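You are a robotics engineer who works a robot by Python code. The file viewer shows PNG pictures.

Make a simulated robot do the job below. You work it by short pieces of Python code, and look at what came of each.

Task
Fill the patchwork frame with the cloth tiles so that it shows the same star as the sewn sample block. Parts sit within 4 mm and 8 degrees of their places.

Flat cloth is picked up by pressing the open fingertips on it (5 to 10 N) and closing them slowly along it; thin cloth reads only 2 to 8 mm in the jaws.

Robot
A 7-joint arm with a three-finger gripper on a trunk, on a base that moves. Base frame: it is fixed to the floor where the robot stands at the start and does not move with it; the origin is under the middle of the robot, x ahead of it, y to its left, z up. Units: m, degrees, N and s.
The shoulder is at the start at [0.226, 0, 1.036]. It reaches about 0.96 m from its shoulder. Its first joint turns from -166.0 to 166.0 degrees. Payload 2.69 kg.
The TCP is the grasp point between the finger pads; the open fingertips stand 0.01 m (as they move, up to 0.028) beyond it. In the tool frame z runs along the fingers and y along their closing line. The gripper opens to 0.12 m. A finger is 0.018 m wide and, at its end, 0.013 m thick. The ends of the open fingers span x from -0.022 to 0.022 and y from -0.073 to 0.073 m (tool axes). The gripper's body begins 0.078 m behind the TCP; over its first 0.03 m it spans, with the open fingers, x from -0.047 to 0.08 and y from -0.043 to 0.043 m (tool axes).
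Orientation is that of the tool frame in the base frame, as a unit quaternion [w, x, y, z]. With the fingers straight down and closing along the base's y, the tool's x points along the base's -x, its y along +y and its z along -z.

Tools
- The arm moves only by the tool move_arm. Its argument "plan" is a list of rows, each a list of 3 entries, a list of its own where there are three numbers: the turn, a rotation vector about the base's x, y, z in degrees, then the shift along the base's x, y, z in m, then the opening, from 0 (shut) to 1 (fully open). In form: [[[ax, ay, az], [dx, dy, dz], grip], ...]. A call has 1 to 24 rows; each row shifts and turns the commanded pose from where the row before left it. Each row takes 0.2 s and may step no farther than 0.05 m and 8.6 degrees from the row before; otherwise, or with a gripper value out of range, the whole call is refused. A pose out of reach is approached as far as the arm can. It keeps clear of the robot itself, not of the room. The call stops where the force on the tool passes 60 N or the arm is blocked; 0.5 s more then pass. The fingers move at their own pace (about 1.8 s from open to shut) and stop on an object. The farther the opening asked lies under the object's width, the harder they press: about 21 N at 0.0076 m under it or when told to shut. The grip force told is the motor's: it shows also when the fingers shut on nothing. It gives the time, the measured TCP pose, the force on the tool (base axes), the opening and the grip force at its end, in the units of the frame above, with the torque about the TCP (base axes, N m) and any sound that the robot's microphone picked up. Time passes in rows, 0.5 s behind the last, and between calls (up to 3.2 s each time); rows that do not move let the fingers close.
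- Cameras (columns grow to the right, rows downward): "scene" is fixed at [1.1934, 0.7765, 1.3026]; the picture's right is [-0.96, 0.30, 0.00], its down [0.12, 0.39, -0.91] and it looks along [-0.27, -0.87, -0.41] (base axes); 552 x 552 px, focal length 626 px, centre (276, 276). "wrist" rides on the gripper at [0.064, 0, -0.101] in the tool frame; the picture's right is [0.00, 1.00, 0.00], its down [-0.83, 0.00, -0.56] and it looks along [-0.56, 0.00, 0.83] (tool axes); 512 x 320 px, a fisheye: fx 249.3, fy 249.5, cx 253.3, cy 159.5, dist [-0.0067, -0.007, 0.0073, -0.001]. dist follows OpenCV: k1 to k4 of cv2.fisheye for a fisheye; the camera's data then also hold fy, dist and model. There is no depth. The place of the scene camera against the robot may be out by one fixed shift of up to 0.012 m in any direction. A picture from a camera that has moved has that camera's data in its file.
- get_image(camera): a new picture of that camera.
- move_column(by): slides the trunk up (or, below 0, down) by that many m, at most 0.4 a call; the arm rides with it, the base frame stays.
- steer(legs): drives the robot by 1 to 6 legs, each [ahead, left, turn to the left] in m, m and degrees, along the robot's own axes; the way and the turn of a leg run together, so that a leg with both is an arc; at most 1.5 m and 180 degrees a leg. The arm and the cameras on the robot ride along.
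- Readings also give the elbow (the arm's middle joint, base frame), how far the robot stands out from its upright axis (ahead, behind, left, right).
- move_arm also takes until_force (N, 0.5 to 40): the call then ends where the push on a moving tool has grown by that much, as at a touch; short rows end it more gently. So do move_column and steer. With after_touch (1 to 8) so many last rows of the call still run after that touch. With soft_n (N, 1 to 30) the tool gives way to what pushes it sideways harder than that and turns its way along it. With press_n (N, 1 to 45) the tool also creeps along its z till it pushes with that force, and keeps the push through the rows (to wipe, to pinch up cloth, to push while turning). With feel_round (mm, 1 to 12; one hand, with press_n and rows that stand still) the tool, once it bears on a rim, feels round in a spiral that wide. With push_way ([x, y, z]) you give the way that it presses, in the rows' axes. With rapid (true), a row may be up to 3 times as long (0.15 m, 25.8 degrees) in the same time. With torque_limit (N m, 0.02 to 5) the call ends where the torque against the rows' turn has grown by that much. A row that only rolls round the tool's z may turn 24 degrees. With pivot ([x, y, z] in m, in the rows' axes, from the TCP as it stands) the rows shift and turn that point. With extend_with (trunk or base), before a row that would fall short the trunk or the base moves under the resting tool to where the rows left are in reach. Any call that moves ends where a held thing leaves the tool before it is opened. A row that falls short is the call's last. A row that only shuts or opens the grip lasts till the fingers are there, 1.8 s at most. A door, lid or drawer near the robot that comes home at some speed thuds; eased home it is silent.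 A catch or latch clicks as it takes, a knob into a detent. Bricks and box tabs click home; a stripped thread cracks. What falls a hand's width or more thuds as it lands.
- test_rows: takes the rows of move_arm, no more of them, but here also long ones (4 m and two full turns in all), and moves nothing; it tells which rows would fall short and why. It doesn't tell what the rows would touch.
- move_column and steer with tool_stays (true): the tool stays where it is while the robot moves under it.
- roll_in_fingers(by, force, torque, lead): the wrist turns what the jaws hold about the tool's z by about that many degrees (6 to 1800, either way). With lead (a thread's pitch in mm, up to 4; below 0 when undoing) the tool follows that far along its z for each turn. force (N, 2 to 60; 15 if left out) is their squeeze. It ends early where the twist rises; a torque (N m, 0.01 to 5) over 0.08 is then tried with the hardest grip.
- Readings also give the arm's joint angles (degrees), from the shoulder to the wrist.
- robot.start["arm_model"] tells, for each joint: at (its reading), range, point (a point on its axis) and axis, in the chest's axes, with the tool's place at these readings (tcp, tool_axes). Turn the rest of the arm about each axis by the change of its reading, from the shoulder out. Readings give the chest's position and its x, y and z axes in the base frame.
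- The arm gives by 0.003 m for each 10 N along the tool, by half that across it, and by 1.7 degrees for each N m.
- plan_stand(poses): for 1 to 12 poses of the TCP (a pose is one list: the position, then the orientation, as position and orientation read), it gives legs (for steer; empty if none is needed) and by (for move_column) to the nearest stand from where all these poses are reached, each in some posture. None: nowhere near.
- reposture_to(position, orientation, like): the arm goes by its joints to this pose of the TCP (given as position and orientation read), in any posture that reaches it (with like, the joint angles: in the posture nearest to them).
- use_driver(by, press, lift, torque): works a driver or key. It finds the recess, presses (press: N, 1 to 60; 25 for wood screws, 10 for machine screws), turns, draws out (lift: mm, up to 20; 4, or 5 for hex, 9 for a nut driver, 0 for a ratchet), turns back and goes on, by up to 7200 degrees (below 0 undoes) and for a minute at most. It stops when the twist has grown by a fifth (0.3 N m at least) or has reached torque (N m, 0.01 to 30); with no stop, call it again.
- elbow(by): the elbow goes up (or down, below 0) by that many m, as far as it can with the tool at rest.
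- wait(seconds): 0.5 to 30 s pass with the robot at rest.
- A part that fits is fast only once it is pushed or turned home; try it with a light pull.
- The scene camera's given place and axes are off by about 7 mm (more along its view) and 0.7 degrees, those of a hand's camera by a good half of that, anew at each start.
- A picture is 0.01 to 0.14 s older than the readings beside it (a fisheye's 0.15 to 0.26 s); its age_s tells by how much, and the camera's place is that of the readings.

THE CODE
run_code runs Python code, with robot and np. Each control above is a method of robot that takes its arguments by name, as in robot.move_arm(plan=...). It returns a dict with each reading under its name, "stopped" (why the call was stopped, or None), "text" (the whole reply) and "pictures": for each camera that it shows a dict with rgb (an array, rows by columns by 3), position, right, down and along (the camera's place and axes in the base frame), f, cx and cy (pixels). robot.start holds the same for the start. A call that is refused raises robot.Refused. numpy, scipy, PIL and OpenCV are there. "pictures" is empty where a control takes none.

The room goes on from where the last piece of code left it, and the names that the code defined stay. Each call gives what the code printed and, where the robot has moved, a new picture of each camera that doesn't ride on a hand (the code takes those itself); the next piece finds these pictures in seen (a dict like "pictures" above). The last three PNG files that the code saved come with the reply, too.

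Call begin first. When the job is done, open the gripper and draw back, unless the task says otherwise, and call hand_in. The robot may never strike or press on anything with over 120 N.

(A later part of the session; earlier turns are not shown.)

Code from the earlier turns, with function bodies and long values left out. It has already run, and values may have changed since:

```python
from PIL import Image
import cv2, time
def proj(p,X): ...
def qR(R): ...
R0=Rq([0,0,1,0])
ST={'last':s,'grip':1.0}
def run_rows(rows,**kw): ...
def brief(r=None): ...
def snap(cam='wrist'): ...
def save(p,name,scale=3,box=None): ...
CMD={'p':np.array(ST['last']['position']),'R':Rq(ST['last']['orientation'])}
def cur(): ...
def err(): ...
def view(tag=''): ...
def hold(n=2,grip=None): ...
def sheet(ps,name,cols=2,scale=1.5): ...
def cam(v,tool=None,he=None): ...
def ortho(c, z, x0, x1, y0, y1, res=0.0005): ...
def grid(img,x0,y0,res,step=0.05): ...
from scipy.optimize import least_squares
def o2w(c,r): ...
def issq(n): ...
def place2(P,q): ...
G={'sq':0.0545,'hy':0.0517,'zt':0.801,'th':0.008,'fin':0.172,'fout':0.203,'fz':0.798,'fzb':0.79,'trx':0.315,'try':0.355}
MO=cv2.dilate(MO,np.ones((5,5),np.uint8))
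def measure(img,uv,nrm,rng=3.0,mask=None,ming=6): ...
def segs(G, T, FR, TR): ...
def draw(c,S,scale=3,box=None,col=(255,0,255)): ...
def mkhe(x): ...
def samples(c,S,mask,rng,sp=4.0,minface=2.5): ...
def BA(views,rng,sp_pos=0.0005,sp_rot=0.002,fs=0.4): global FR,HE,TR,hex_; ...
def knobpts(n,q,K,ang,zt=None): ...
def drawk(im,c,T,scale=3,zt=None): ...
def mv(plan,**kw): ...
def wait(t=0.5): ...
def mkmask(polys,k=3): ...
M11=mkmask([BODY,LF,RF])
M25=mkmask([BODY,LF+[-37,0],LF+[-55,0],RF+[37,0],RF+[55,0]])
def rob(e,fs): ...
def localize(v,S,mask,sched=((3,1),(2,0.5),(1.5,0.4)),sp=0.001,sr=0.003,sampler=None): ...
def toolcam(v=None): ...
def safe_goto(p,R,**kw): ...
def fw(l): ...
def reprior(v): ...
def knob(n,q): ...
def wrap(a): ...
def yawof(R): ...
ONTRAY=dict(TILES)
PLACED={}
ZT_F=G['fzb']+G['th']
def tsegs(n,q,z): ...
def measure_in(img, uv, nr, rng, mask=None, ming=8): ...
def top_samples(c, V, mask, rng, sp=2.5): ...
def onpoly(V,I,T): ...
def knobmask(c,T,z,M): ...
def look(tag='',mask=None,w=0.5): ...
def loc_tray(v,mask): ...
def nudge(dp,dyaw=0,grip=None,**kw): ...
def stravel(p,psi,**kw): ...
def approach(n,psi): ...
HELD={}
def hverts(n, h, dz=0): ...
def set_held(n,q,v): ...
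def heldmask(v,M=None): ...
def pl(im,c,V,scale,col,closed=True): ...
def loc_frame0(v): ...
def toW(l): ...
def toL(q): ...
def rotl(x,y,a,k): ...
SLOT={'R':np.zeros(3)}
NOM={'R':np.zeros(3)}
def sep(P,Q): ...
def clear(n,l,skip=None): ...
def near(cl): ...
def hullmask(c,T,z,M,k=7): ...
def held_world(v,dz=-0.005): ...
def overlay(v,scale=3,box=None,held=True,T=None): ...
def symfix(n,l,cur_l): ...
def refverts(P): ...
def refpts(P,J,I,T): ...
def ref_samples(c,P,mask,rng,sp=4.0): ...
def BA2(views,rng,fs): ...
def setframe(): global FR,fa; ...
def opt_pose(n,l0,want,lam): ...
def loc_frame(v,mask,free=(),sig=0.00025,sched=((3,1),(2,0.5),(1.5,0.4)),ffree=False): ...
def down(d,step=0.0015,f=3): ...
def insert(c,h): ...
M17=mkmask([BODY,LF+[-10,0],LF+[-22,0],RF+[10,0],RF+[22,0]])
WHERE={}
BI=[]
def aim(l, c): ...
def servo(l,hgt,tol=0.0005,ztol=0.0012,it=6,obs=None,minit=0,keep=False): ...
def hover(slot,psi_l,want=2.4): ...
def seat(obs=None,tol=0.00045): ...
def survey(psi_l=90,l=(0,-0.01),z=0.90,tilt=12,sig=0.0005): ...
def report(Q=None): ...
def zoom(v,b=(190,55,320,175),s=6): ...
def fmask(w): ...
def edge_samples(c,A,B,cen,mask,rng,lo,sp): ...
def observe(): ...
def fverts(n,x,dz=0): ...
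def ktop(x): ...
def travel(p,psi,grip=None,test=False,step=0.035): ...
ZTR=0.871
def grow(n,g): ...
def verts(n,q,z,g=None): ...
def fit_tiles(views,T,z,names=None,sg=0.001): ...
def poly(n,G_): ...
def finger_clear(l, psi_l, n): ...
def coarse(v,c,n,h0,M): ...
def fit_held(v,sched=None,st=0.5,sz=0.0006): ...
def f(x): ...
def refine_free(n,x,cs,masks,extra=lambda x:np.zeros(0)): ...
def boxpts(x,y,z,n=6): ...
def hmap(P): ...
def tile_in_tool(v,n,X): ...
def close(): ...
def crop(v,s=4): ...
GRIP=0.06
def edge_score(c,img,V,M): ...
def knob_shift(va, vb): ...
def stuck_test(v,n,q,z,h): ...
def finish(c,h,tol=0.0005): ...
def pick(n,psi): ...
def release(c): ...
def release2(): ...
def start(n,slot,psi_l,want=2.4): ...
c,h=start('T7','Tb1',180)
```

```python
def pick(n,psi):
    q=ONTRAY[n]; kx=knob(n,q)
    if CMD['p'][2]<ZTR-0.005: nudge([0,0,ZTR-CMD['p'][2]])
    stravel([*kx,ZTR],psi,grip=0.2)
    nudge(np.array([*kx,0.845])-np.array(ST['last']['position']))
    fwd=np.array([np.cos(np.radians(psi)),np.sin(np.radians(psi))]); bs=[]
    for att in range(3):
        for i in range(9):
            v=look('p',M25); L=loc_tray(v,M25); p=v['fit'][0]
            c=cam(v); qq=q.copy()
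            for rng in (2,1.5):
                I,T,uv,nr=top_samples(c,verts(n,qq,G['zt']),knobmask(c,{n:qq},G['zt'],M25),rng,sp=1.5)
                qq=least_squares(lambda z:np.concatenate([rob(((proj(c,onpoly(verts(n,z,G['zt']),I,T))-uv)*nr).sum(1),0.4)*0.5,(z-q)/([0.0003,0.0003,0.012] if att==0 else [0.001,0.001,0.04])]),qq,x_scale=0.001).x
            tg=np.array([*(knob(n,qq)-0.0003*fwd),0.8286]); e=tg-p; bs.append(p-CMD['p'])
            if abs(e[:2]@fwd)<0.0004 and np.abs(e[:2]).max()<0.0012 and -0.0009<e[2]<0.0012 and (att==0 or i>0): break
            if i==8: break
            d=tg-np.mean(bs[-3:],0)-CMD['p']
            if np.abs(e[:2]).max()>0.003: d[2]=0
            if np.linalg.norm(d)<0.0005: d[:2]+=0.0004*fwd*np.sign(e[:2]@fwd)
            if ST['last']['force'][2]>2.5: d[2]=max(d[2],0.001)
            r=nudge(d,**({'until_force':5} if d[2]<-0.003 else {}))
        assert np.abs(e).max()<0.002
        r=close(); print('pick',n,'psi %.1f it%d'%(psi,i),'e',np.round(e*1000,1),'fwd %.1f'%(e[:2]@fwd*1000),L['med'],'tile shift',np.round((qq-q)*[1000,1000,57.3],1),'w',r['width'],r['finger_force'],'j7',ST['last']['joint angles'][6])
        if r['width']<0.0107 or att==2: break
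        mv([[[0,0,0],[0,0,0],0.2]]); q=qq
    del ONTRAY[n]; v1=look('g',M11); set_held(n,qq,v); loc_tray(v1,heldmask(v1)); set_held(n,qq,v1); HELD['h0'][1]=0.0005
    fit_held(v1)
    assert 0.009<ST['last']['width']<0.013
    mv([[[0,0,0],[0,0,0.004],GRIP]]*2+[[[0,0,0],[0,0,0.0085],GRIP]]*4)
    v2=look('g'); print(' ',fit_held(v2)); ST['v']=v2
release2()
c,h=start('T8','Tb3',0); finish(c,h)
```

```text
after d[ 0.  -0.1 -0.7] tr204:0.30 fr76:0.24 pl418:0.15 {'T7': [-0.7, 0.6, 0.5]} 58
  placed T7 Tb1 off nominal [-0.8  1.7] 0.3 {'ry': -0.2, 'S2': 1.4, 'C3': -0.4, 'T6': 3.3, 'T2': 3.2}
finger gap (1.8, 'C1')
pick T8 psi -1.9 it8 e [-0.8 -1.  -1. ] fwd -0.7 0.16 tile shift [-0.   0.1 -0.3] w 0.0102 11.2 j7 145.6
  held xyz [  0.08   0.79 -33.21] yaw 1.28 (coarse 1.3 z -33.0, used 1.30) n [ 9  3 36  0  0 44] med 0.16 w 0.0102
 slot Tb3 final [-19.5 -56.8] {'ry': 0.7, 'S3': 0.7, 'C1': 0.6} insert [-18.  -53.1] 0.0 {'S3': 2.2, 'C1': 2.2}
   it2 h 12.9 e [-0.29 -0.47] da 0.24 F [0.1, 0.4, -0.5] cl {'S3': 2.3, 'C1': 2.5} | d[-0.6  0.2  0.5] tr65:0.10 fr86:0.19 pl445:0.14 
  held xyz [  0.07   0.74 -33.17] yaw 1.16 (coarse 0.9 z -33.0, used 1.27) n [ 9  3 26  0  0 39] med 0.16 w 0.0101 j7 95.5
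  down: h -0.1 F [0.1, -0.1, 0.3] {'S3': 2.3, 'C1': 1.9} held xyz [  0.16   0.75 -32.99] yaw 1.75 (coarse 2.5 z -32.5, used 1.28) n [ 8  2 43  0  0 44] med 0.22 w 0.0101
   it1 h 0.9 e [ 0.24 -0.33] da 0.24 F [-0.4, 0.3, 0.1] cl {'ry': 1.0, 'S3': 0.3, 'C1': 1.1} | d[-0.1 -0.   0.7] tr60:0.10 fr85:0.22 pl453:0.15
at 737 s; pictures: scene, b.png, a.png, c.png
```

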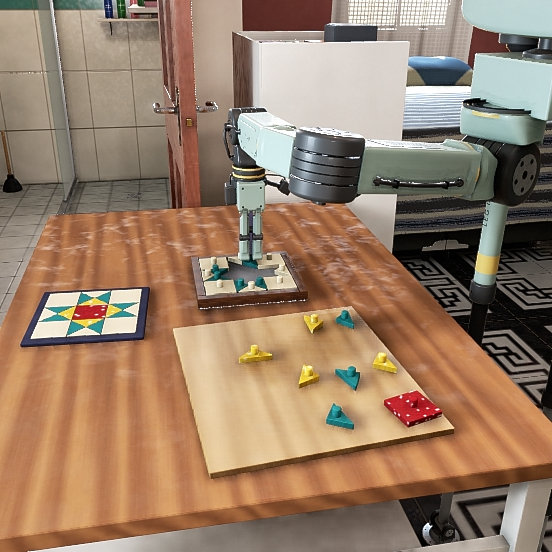

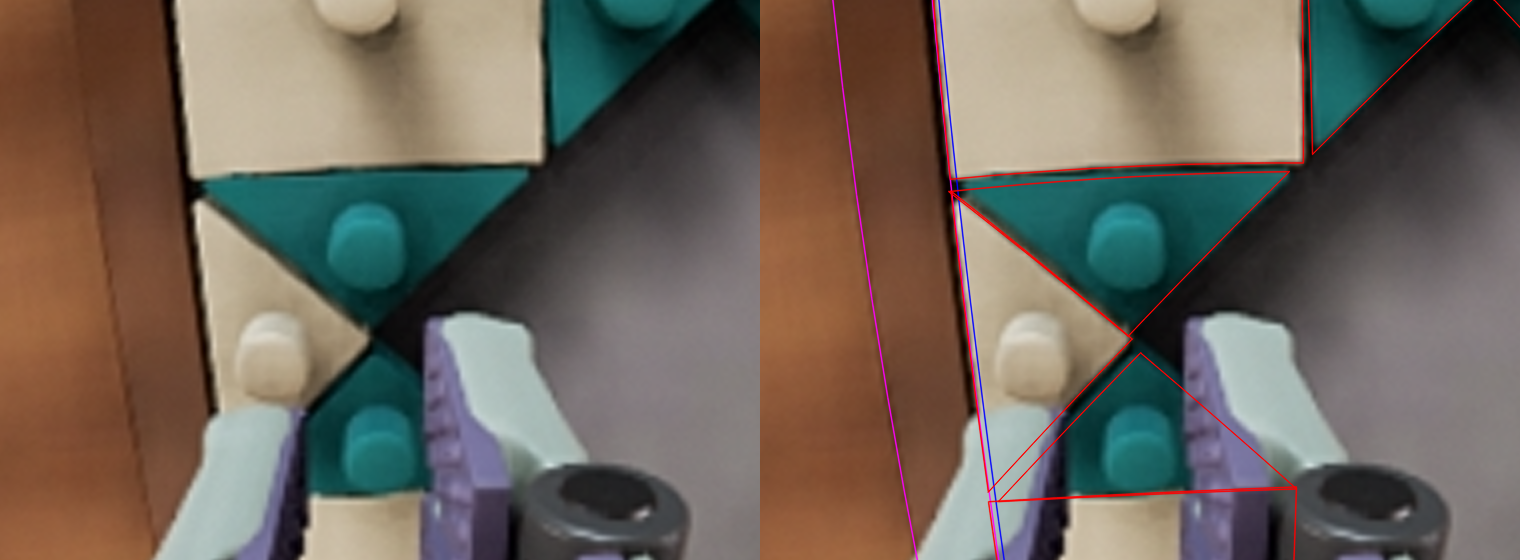

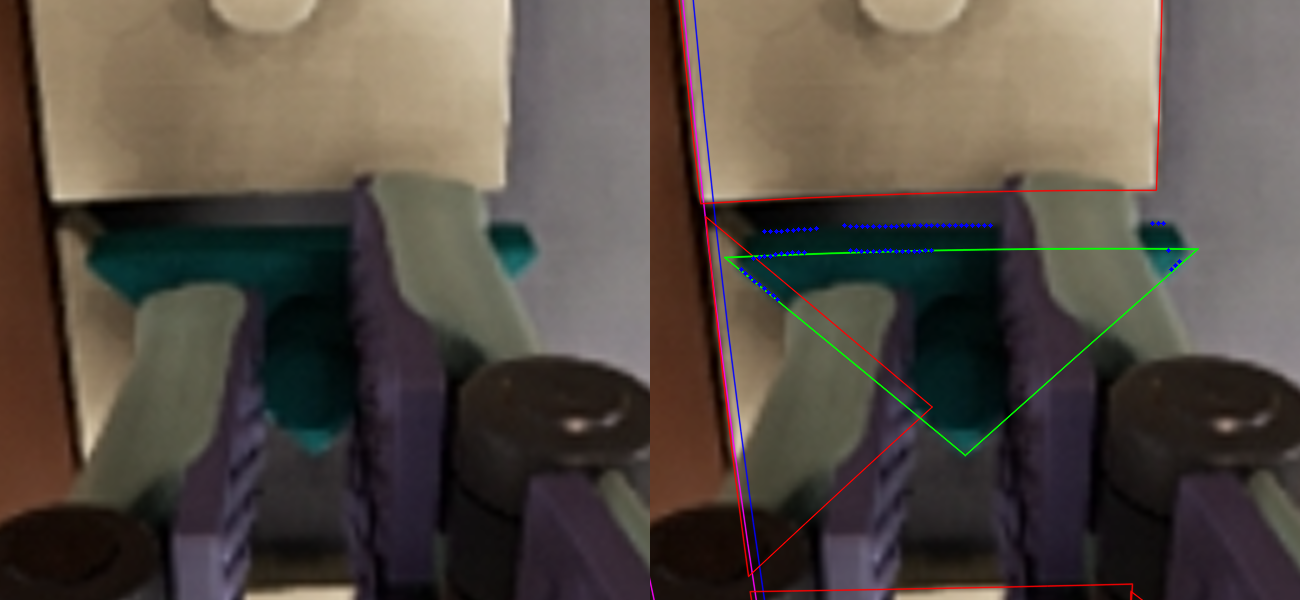

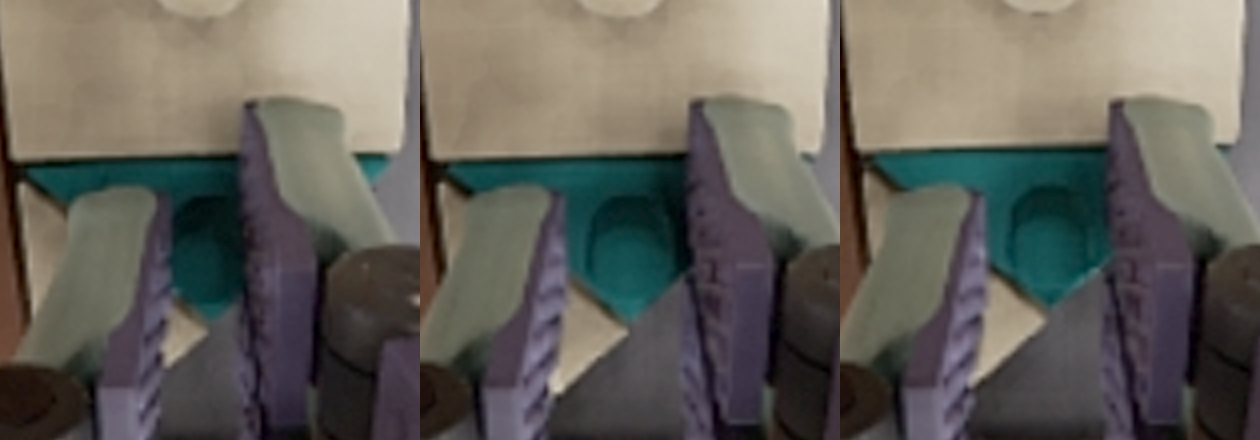

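```python
CUR={'n':'S'}
def verts(n,q,z,g=None):
    CUR['n']=n; P=place2(grow(n,0 if g is None else g),q); return np.column_stack([P,np.full(len(P),z)])
_top=top_samples
def top_samples(c,V,mask,rng,sp=2.5):
    if CUR['n'][0]=='T':
        a=c['rgb'].astype(np.float32); t=np.clip((a[...,1]+a[...,2])/2-a[...,0],0,None); c=dict(c); c['rgb']=np.stack([t,t,t],-1)*0.8
    return _top(c,V,mask,rng,sp)
release2()
c,h=start('T3','Ta3',258); finish(c,h)
```

```text
after d[-0.4  0.5 -0.8] tr59:0.06 sm11:0.07 fr75:0.23 pl465:0.14  66
  placed T8 Tb3 off nominal [-1.1 -0.4] -0.7 {'ry': 1.2, 'S3': 0.4, 'C1': 1.5}
finger gap (4.2, 'C1')
pick T3 psi 269.6 it2 e [-0.6 -0.4 -0.1] fwd 0.4 0.17 tile shift [-0.3  0.5  0.5] w 0.0111 9.2 j7 -124.1
pick T3 psi 269.6 it1 e [ 0.4  0.3 -0.1] fwd -0.3 0.15 tile shift [ 0.9  0.4 -0.9] w 0.0101 7.3 j7 -124.2
  held xyz [ -0.15   0.45 -32.67] yaw -78.67 (coarse -77.7 z -32.8, used -78.39) n [33  0  7] med 0.38 w 0.0101
 slot Ta3 final [ 19.4 -56.8] {'ry': 0.7, 'S1': 0.9, 'C1': 1.3, 'T4': 1.8, 'T8': 2.3} insert [ 18.1 -54.2] 0.1 {'ry': 3.3, 'S1': 2.2, 'C1': 2.2, 'T4': 3.1, 'T8': 3.0}
   it3 h 13.7 e [-0.8   0.04] da -0.25 F [1.0, 0.2, -1.2] cl {'ry': 3.4, 'S1': 1.3, 'C1': 2.8, 'T4': 2.5, 'T8': 3.5} | d[ 1.  -0.4 -0.1] fr102:0.15 pl366:0.14 
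  held xyz [  0.35   0.8  -31.72] yaw -81.03 (coarse -81.7 z -31.3, used -80.92) n [22  5  5 14] med 0.24 w 0.0101 j7 -160.5
STOPPED: stopped in row 10: the force on the tool changed by as much as was asked; the commanded po
  down: h 0.4 F [-0.5, 0.2, 0.6] {'ry': 2.8, 'S1': 2.2, 'C1': 1.7, 'T4': 3.4, 'T8': 2.5} held xyz [  0.37   0.83 -31.71] yaw -81.05 (coarse -81.7 z -31.3, used -80.96) n [21  5  5 18] med 0.17 w 0.0101
   it4 h 0.4 e [0.3  0.15] da -0.17 F [-0.6, -0.5, -0.7] cl {'ry': 0.5, 'S1': 1.1, 'C1': 1.0, 'T4': 2.2, 'T8': 2.3} | d[-0.1 -0.5 -0.6] fr103:0.19 pl372:0.12
at 786 s; pictures: scene, b.png, a.png, c.png
```

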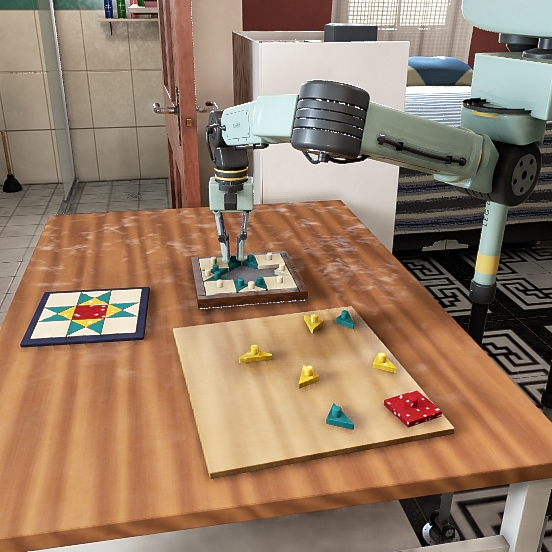

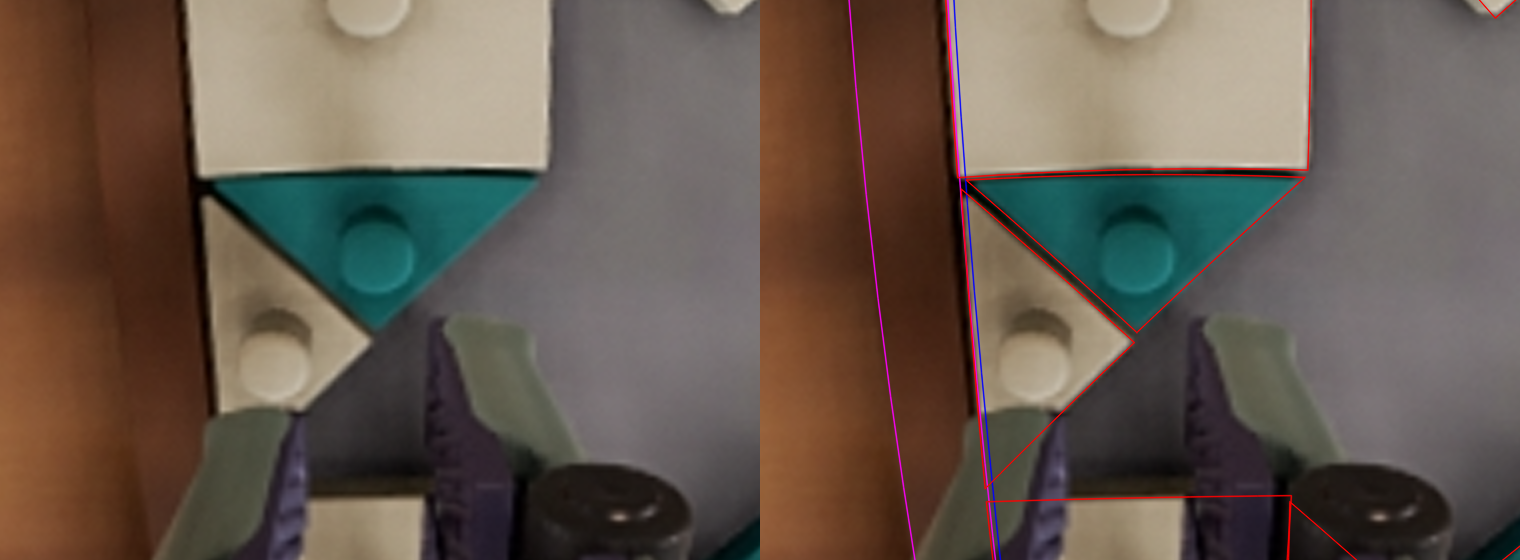

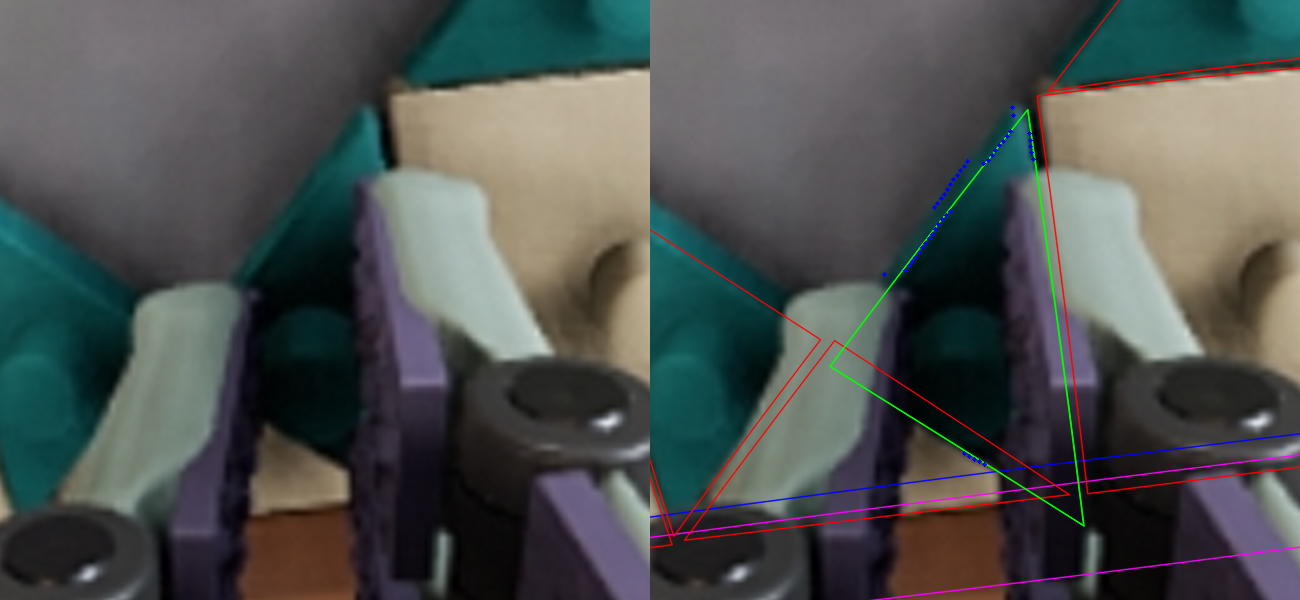

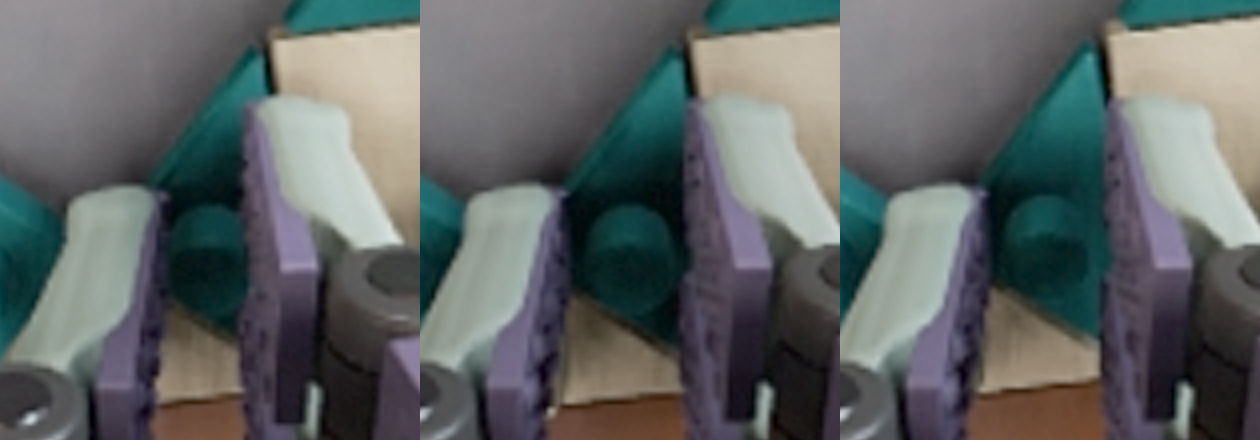

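```python
release2()
c,h=start('T5','Tb2',12); finish(c,h)
```

```text
after d[-0.6  0.1  1.1] fr76:0.15 pl408:0.16  55
  placed T3 Ta3 off nominal [ 0.5 -0.9] 0.7 {'ry': 0.7, 'S1': 1.0, 'C1': 0.9, 'T4': 2.3, 'T8': 2.3}
finger gap (3.7, 'C2')
pick T5 psi 109.8 it2 e [-0.4 -0.5 -0. ] fwd -0.4 0.13 tile shift [-0.3  0.1 -0.2] w 0.0104 9.1 j7 48.2
  held xyz [  0.03   0.77 -32.47] yaw -100.23 (coarse -99.7 z -32.3, used -100.34) n [19 18  1 32] med 0.09 w 0.0104
 slot Tb2 final [-56.8  19.4] {'rx': 0.7, 'S4': 0.8, 'C2': 0.7, 'T2': 0.5} insert [-53.   17.8] -0.2 {'S4': 2.3, 'C2': 2.2, 'T2': 2.2}
   it2 h 13.9 e [0.35 0.4 ] da -0.24 F [-0.3, -0.2, 0.2] cl {'S4': 2.9, 'C2': 1.7, 'T2': 2.5} | d[-0.1  0.2 -0.1] tr128:0.09 fr83:0.17 pl458:0.14 
  held xyz [  0.02   0.7  -32.46] yaw -100.03 (coarse -99.8 z -32.3, used -100.19) n [ 8 18  0 29] med 0.07 w 0.0104 j7 83.0
STOPPED: stopped in row 10: the force on the tool changed by as much as was asked; the commanded po
  down: h 0.8 F [-0.8, 0.5, -0.1] {'S4': 2.9, 'C2': 1.7, 'T2': 2.5} held xyz [  0.13   0.71 -32.18] yaw -99.23 (coarse -99.4 z -32.3, used -100.15) n [ 5 18  0 32] med 0.11 w 0.0104
   it5 h 0.7 e [-0.06 -0.37] da -0.14 F [0.6, -0.1, 0.3] cl {'rx': 0.7, 'S4': 0.5, 'C2': 1.0, 'T2': 0.3} | d[-0.1 -0.1 -0.4] tr123:0.12 fr90:0.14 pl449:0.13
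at 826 s; pictures: scene, b.png, a.png, c.png
```

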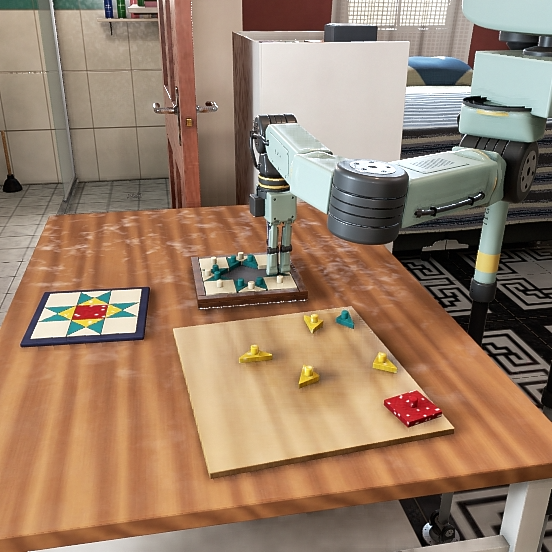

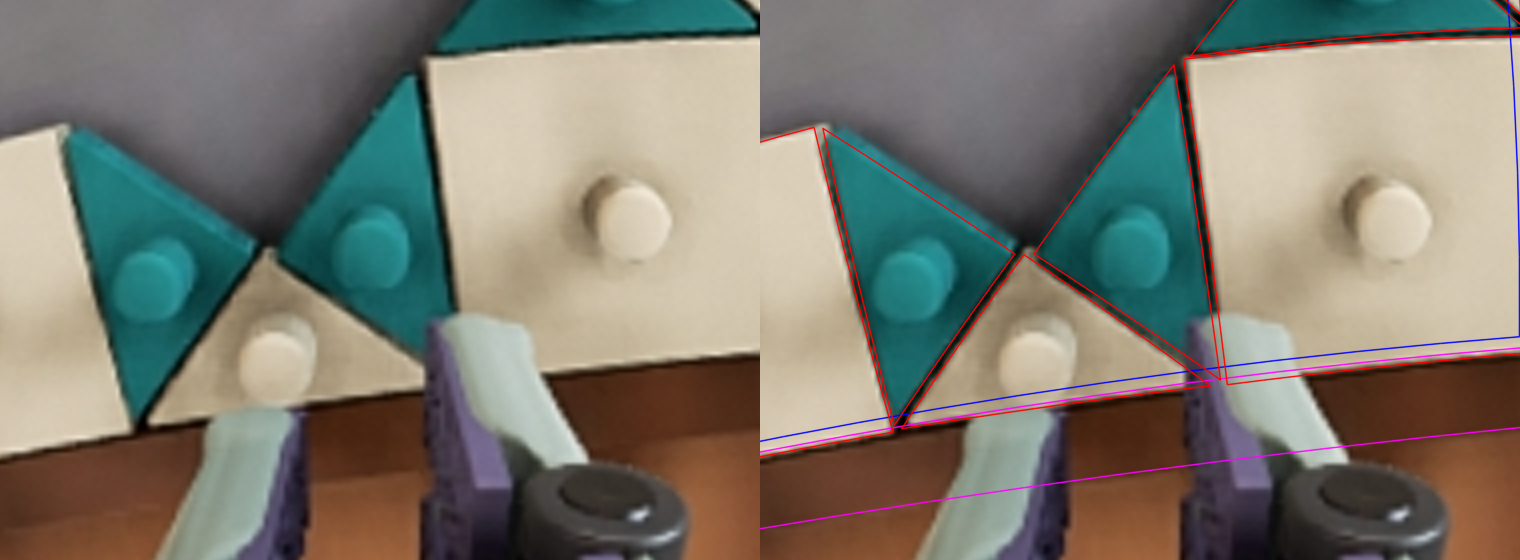

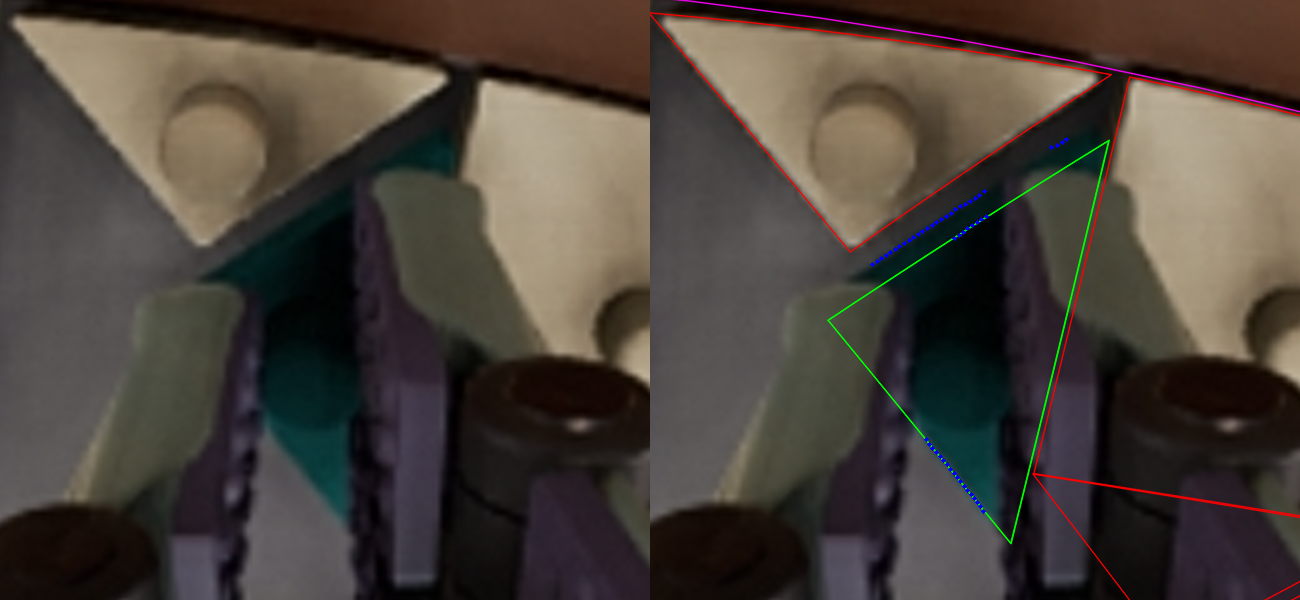

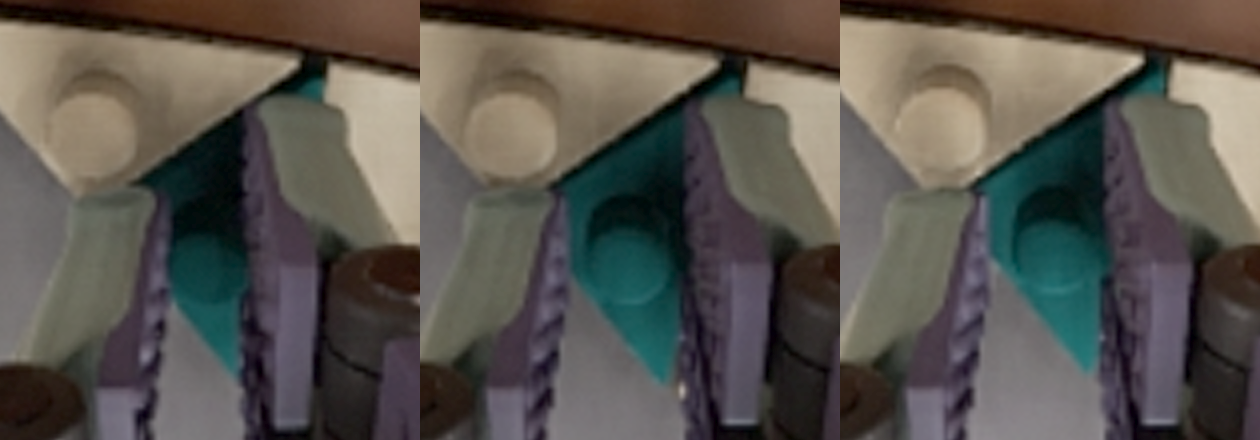

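```python
release2()
def full_survey(order=(0,90,180)):
    sv=[survey(a,{0:(-0.02,0),90:(0,-0.025),180:(0.02,0)}[a],0.885) for a in order]
    for it in range(2):
        o=fit_tiles(sv,PLACED,ZT_F)
        for n,(x,m,md) in o.items(): PLACED[n]=x[:3].copy()
        if it==0:
            for v in sv: loc_frame(v,MO,sig=0.00005,sched=((1.5,0.4),))
    for n,(x,m,md) in o.items():
        l=toL(x[:3]); e=l-symfix(n,NOM[WHERE[n]],l); print(n,WHERE[n],np.round(e[:2]*1000,1),round(np.degrees(e[2]),1),'grow %.2f'%(x[3]*1000),m,round(md,2),{k:a for k,a in near(clear(n,l)).items() if a<2})
    v=[v for v,a in zip(sv,order) if a==90][0]
    Image.fromarray(overlay(v,5,(130,15,380,245),T=PLACED)).save('a.png'); return sv
sv=full_survey()
for s_,p_ in (('Y0',90),('Y1',180),('Y2',180),('Y3',0),('Ta2',180)): print(s_,finger_clear(SLOT[s_],p_,'Y2'),near(clear('Y2',SLOT[s_])))
```

```text
after d[-0.1 -1.   0.1] tr141:0.12 sm16:0.12 fr125:0.18 pl549:0.13 {'C2': [-0.5, 0.1, -0.2], 'T5': [-0.6, -0.2, -1.3]} 58
  placed T5 Tb2 off nominal [-1.3  0.9] -1.1 {'rx': 0.3, 'S4': 0.3, 'C2': 0.5, 'T2': 0.9}
d[ 0.6  0.7 -0.8] tr90:0.18 fr144:0.29 pl803:0.11 {'T2': [0.0, 0.6, -0.1], 'T7': [0.3, -0.5, -0.6]}
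d[-0.7  0.7  1.2] tr68:0.22 sm29:0.20 fr146:0.18 pl782:0.10 {'T2': [0.4, 0.3, 0.1], 'T7': [0.5, -0.7, -0.8]}
d[-0.7 -0.7 -0.4] tr91:0.19 fr152:0.22 pl791:0.13 {'T2': [0.4, 0.6, 0.1], 'T7': [0.7, -0.6, -1.3]}
S1 S3 [ 0.9 -1. ] 0.1 grow -0.12 502 0.08 {'rx': 0.0, 'ry': -0.1, 'T4': 0.8, 'T3': 1.1}
S2 S0 [0.1 0.6] -0.3 grow -0.13 468 0.14 {'rx': 0.7, 'ry': 0.2, 'C4': 1.8, 'T6': 0.7, 'T7': 0.5}
S3 S2 [-1.1 -0.6] 0.2 grow -0.01 502 0.14 {'rx': -0.2, 'ry': 0.2, 'C2': 1.8, 'C1': 1.8, 'T8': 0.4}
S4 S1 [-1.3  1. ] -0.0 grow -0.14 468 0.15 {'rx': -0.3, 'ry': -0.1, 'T2': 0.5, 'T5': 0.7}
C4 C0 [0.9 0.2] 0.0 grow -0.08 271 0.1 {'rx': 0.0, 'S2': 1.8, 'T6': 1.0, 'T4': 1.2}
C2 C2 [-0.7 -0.2] 0.6 grow 0.02 275 0.09 {'rx': -0.1, 'S3': 1.8, 'T5': 0.9}
C3 C1 [-0.5  0.7] -0.1 grow -0.04 247 0.11 {'ry': 0.2, 'T2': 1.5, 'T7': 1.0}
C1 C3 [-0.6 -0.6] -0.7 grow -0.03 291 0.1 {'ry': 0.0, 'S3': 1.8, 'T8': 1.3, 'T3': 0.7}
T6 Ta0 [0.6 0.3] 0.5 grow 0.05 271 0.07 {'rx': 1.0, 'S2': 0.7, 'C4': 1.0, 'T4': 1.7}
T4 Tb0 [ 0.9 -0.8] 0.7 grow 0.01 279 0.09 {'rx': 0.5, 'S1': 0.8, 'C4': 1.2, 'T6': 1.7}
T2 Ta1 [-1.6  0.9] -0.0 grow -0.10 209 0.11 {'ry': 0.6, 'S4': 0.5, 'C3': 1.5, 'T5': 1.8}
T7 Tb1 [0.1 0.8] -1.2 grow -0.04 251 0.2 {'ry': 0.9, 'S2': 0.5, 'C3': 1.0}
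T8 Tb3 [-1.  -0.3] -0.9 grow -0.01 258 0.09 {'ry': 1.3, 'S3': 0.4, 'C1': 1.3}
T3 Ta3 [ 0.3 -1.3] 0.9 grow 0.09 288 0.12 {'ry': 0.4, 'S1': 1.1, 'C1': 0.7}
T5 Tb2 [-1.3  0.8] -0.7 grow 0.06 215 0.1 {'rx': 0.3, 'S4': 0.7, 'C2': 0.9, 'T2': 1.8}
Y0 (1.5, 'T6') {'S1': 2.5, 'S2': 2.2, 'C4': 0.8, 'T6': 0.4, 'T4': 1.1, 'T7': 2.4, 'T3': 2.0}
Y1 (1.3, 'T7') {'S2': 1.4, 'S4': 2.7, 'C3': 1.0, 'T6': 1.9, 'T2': 1.8, 'T7': 0.2, 'T5': 1.5}
Y2 (1.5, 'T5') {'S3': 2.0, 'S4': 2.4, 'C2': 0.6, 'T2': 1.8, 'T8': 1.3, 'T5': 1.3}
Y3 (1.5, 'T3') {'S1': 2.3, 'S3': 2.6, 'C1': 0.7, 'T4': 1.6, 'T8': 0.6, 'T3': 0.8}
Ta2 (1.1, 'C2') {'rx': 0.7, 'S3': 0.6, 'C2': 0.9, 'T8': 1.6, 'T5': 2.5}
at 845 s; pictures: scene, b.png, a.png
```

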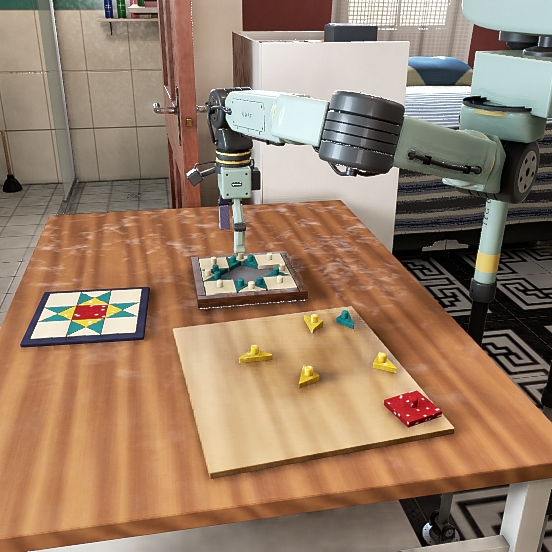

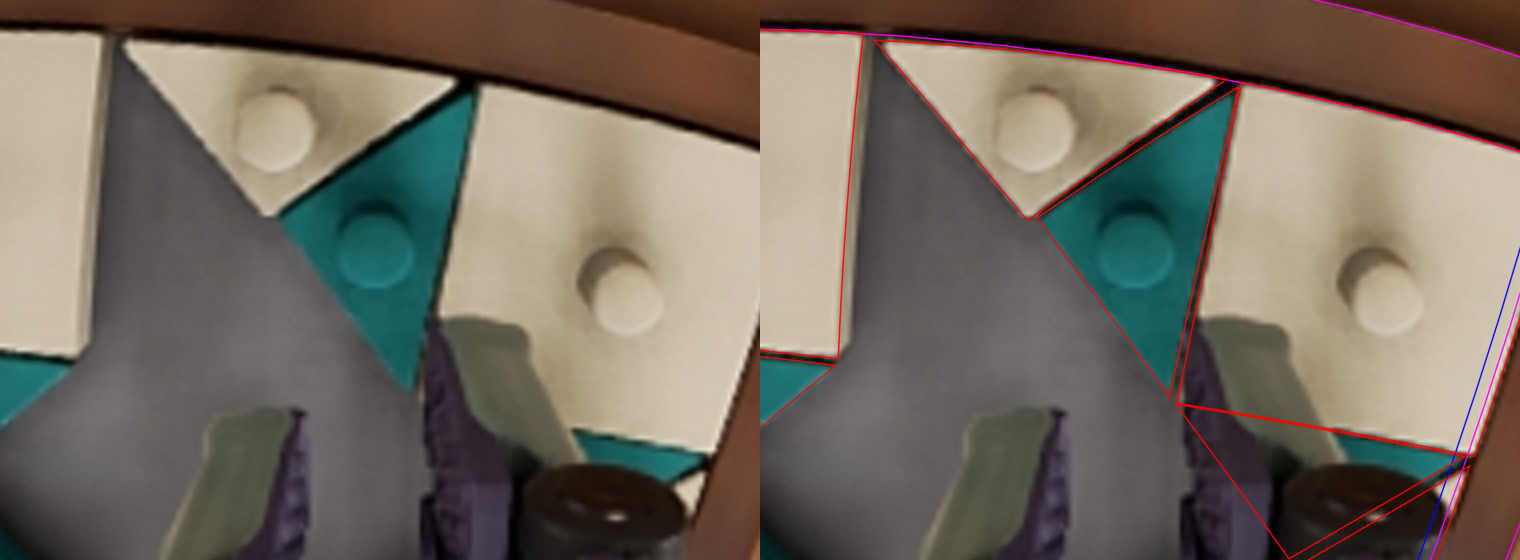

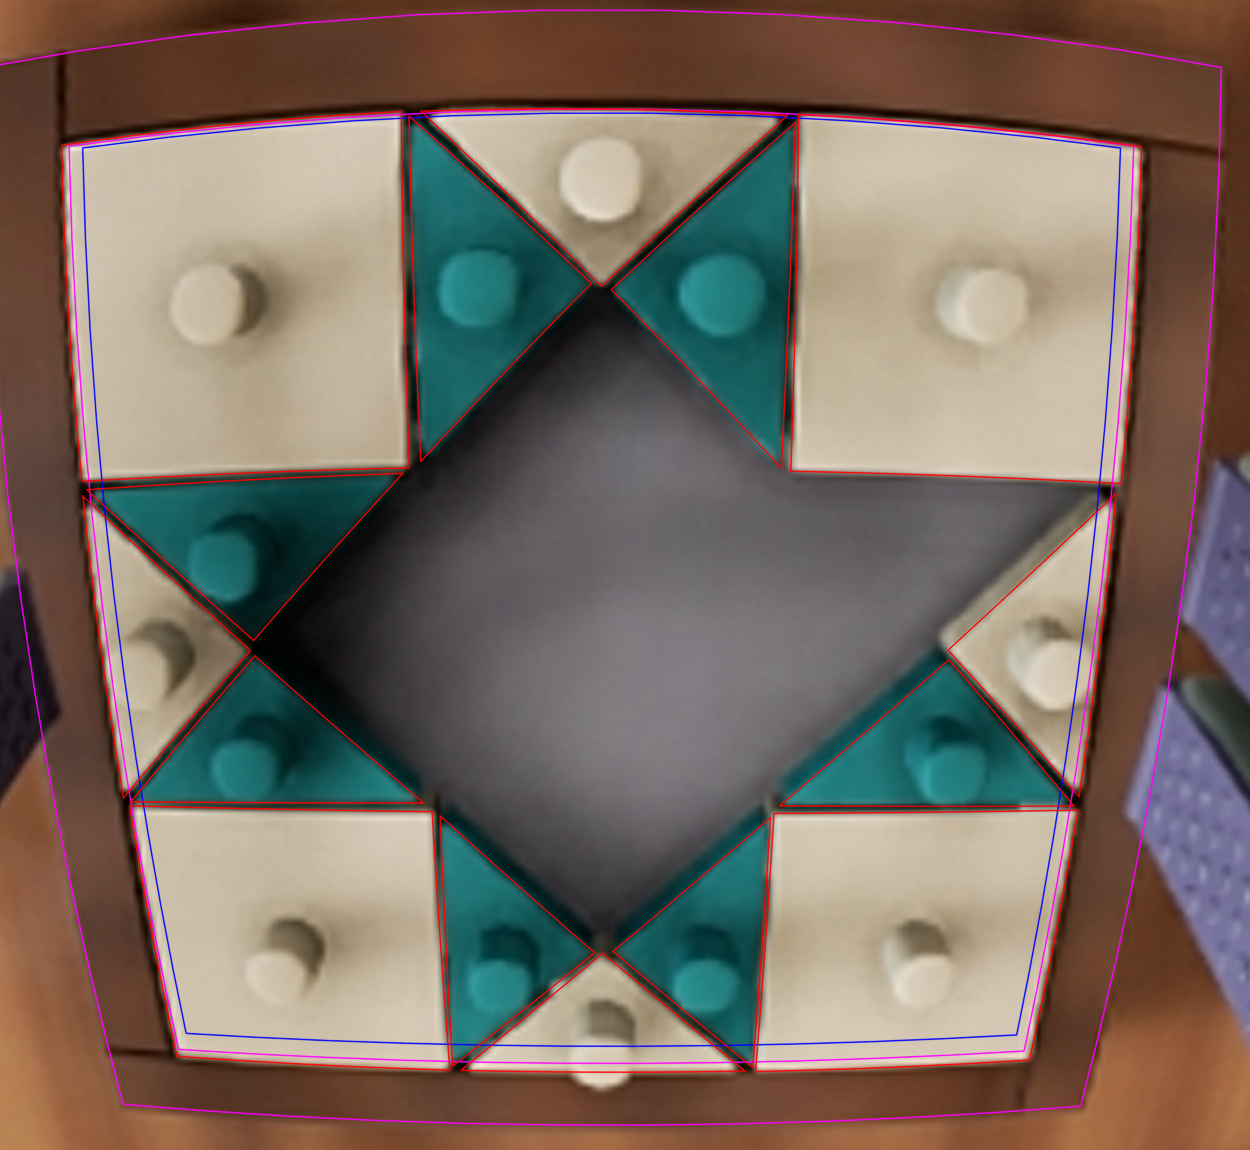

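```python
c,h=start('T1','Ta2',168); finish(c,h)
```

```text
finger gap (4.3, 'C2')
pick T1 psi 65.4 it8 e [-1.1 -0.1  0.2] fwd -0.6 0.15 tile shift [ 0.  -0.5  0.7] w 0.0108 6.7 j7 42.6
pick T1 psi 65.4 it5 e [-0.  -0.2  0.6] fwd -0.2 0.2 tile shift [-0.1 -0.9 -1.6] w 0.0108 9.2 j7 42.4
pick T1 psi 65.4 it8 e [-0.6 -0.4 -0.1] fwd -0.6 0.17 tile shift [-0.  -0.1 -0.9] w 0.0107 9.3 j7 42.4
  held xyz [  1.28   0.62 -32.23] yaw -80.59 (coarse -82.2 z -31.8, used -80.18) n [29  5  4 11] med 0.07 w 0.0107
 slot Ta2 final [-56.8 -19.4] {'rx': 0.7, 'S3': 0.6, 'C2': 0.9, 'T8': 1.6, 'T5': 2.5} insert [-53.6 -17.9] 0.2 {'rx': 3.9, 'S3': 2.2, 'C2': 2.2, 'T8': 2.3, 'T5': 3.6}
   it4 h 13.0 e [0.19 0.49] da -0.03 F [0.3, -0.4, -0.5] cl {'rx': 3.8, 'S3': 1.7, 'C2': 2.5, 'T8': 1.9, 'T5': 3.9} | d[ 0.2 -0.6  0.3] tr98:0.49 fr69:0.22 pl489:0.11 
  held xyz [  0.06   0.74 -32.52] yaw -81.84 (coarse -82.3 z -32.8, used -81.84) n [34  5  5  3] med 0.09 w 0.0102 j7 -79.3
STOPPED: stopped in row 10: the force on the tool changed by as much as was asked; the commanded po
  down: h 3.9 F [1.0, 0.6, -0.1] {'rx': 3.3, 'S3': 1.8, 'C2': 1.9, 'T8': 2.0, 'T5': 3.5} held xyz [  0.06   0.57 -32.28] yaw -82.32 (coarse -82.2 z -32.3, used -82.02) n [34  5  5  5] med 0.13 w 0.0102
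Traceback (most recent call last):
  File "code73", line 2, in <module>
    c,h=start('T1','Ta2',168); finish(c,h)
                               ~~~~~~^^^^^
  File "code65", line 46, in finish
    if h>0.0035: raise RuntimeError('early touch')
                 ^^^^^^^^^^^^^^^^^^^^^^^^^^^^^^^^^
RuntimeError: early touch
at 901 s; pictures: scene, a.png
```

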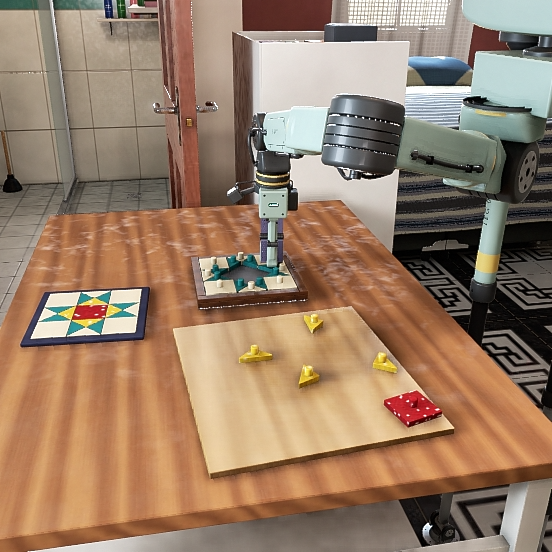

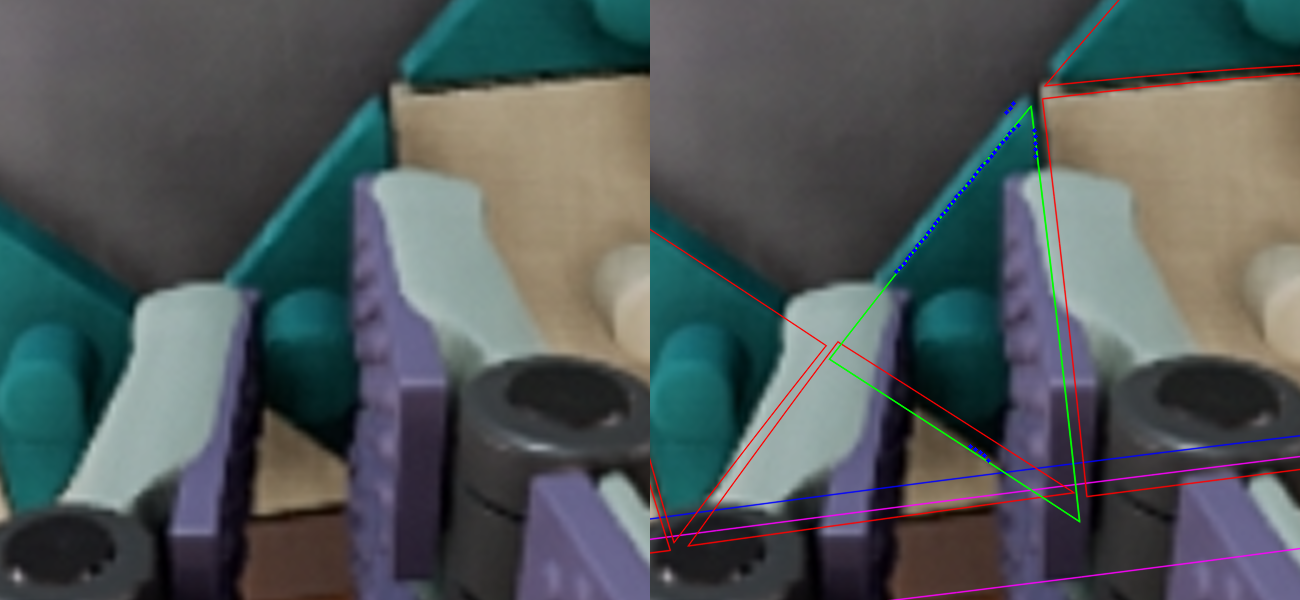

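```python
v=ST['v']; print(HELD['h0'],v['fit'][0]); keep=dict(HELD); keep['hs']=list(HELD['hs'])
for z0 in (-0.032,-0.034,-0.036):
    HELD['h0']=keep['h0'].copy(); HELD['h0'][2]=z0; HELD['hs']=[]; HELD['h']=keep['h'].copy(); print(z0,fit_held(v,sz=0.003))
ims=[]
for hz in (np.array([0.0003,0.0007,-0.0323,0,0,np.radians(-82)]),np.array([0.0006,0.0007,-0.0358,0,0,np.radians(-82)])):
    c_=toolcam(v); im=draw(c_,[],8); im=np.uint8(255*(im/255.)**0.7); pl(im,c_,hverts('T1',hz),8,(0,255,0)); a=np.linspace(0,2*np.pi,30)
    for z in (0.001,0.0125):
        uv=(proj(c_,R0.inv().apply(np.stack([hz[0]+0.0056*np.cos(a),hz[1]+0.0056*np.sin(a),np.full(30,hz[2]+z)],1)))+0.5)*8-0.5; cv2.polylines(im,[np.int32(uv)],False,(255,0,0),1)
    ims.append(im[65*8:170*8,215*8:290*8])
im=draw(c_,[],8); ims.append(np.uint8(255*(im/255.)**0.7)[65*8:170*8,215*8:290*8])
Image.fromarray(np.hstack(ims)).save('a.png')
```

```text
[ 0.0005  0.0005 -0.0323  0.      0.     -1.3945] [ 0.8479 -0.3115  0.8389]
-0.032 held xyz [  0.04   0.59 -32.2 ] yaw -82.25 (coarse -82.0 z -32.5, used -82.25) n [34  4  5  6] med 0.13 w 0.0102
-0.034 held xyz [  0.11   0.73 -33.2 ] yaw -82.27 (coarse -82.8 z -34.0, used -82.27) n [34  0  5  7] med 0.10 w 0.0102
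-0.036 held xyz [  0.14   0.73 -33.38] yaw -82.31 (coarse -83.6 z -35.0, used -82.31) n [34  1  5  7] med 0.09 w 0.0102
at 901 s; pictures: a.png
```

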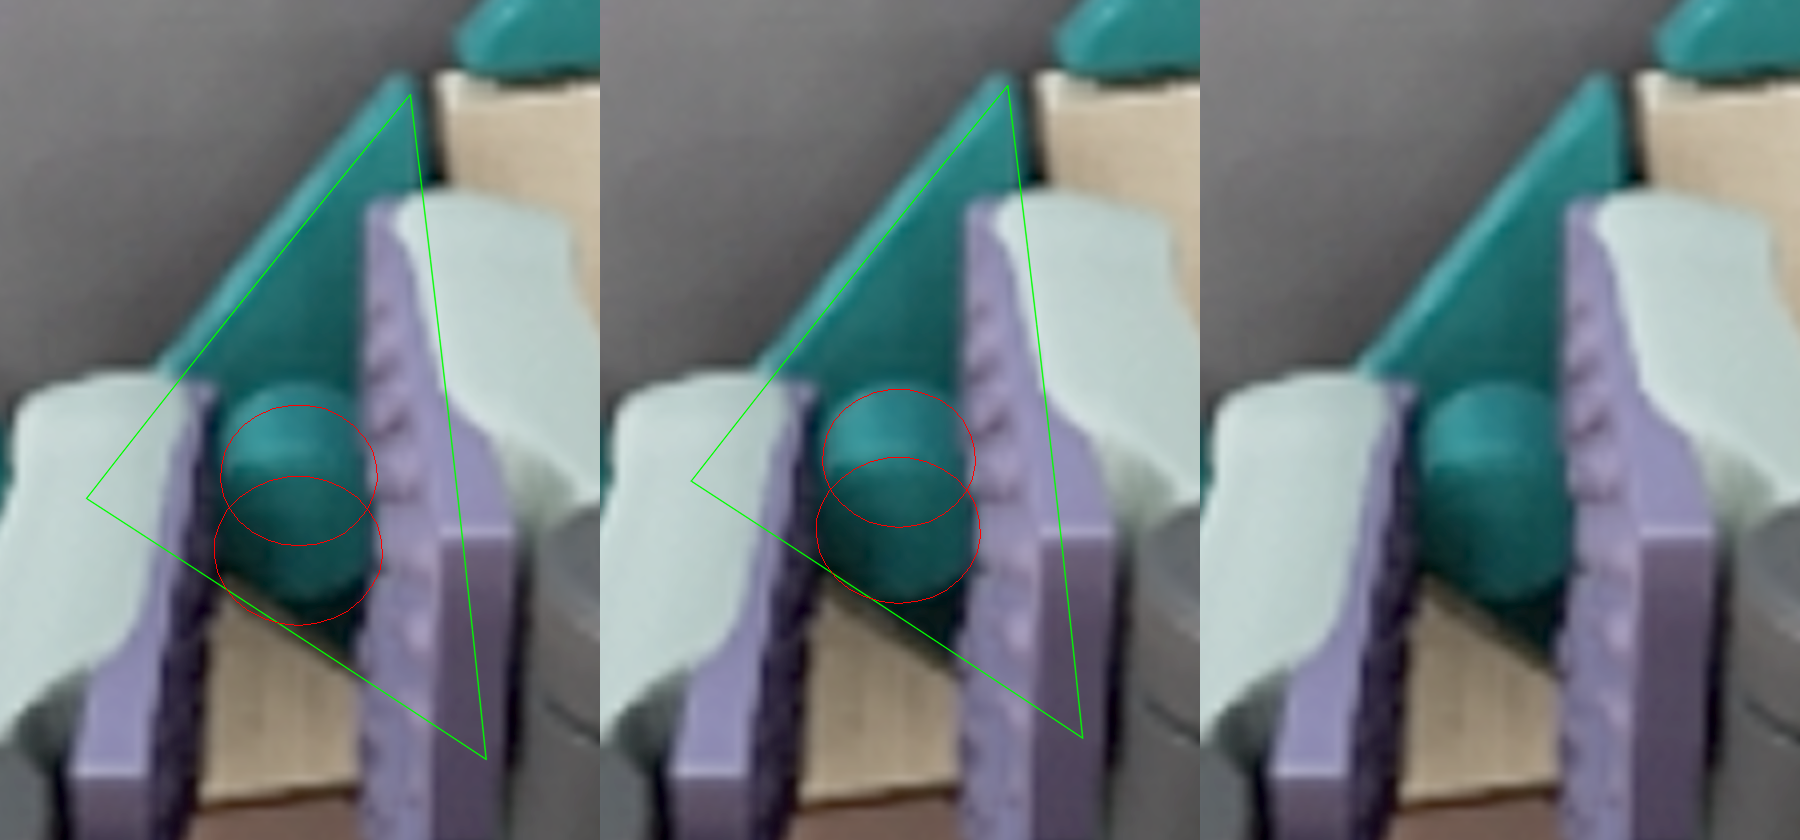

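```python
hz=np.array([0.0004,0.0007,-0.0358,0,0,np.radians(-82.2)]); HELD['h0']=hz.copy(); HELD['h']=hz.copy(); HELD['hs']=[hz.copy()]
_fit_held=fit_held
def fit_held(v,**kw):
    if HELD.get('frozen'): return 'frozen w %.4f'%v['read']['width']
    return _fit_held(v,**kw)
HELD['frozen']=True; BI.clear(); c,h=seat(tol=0.0005); release(c)
```

```text
it10 h -0.3 e [ 0.22 -0.43] da 0.17 F [0.0, -0.2, -0.1] cl {'rx': 0.4, 'S3': 0.9, 'C2': 0.4, 'T8': 1.9, 'T5': 2.1} | d[-0.4 -0.3 -0.2] tr92:0.64 fr68:0.26 pl489:0.10
at 914 s; pictures: scene, c.png
```

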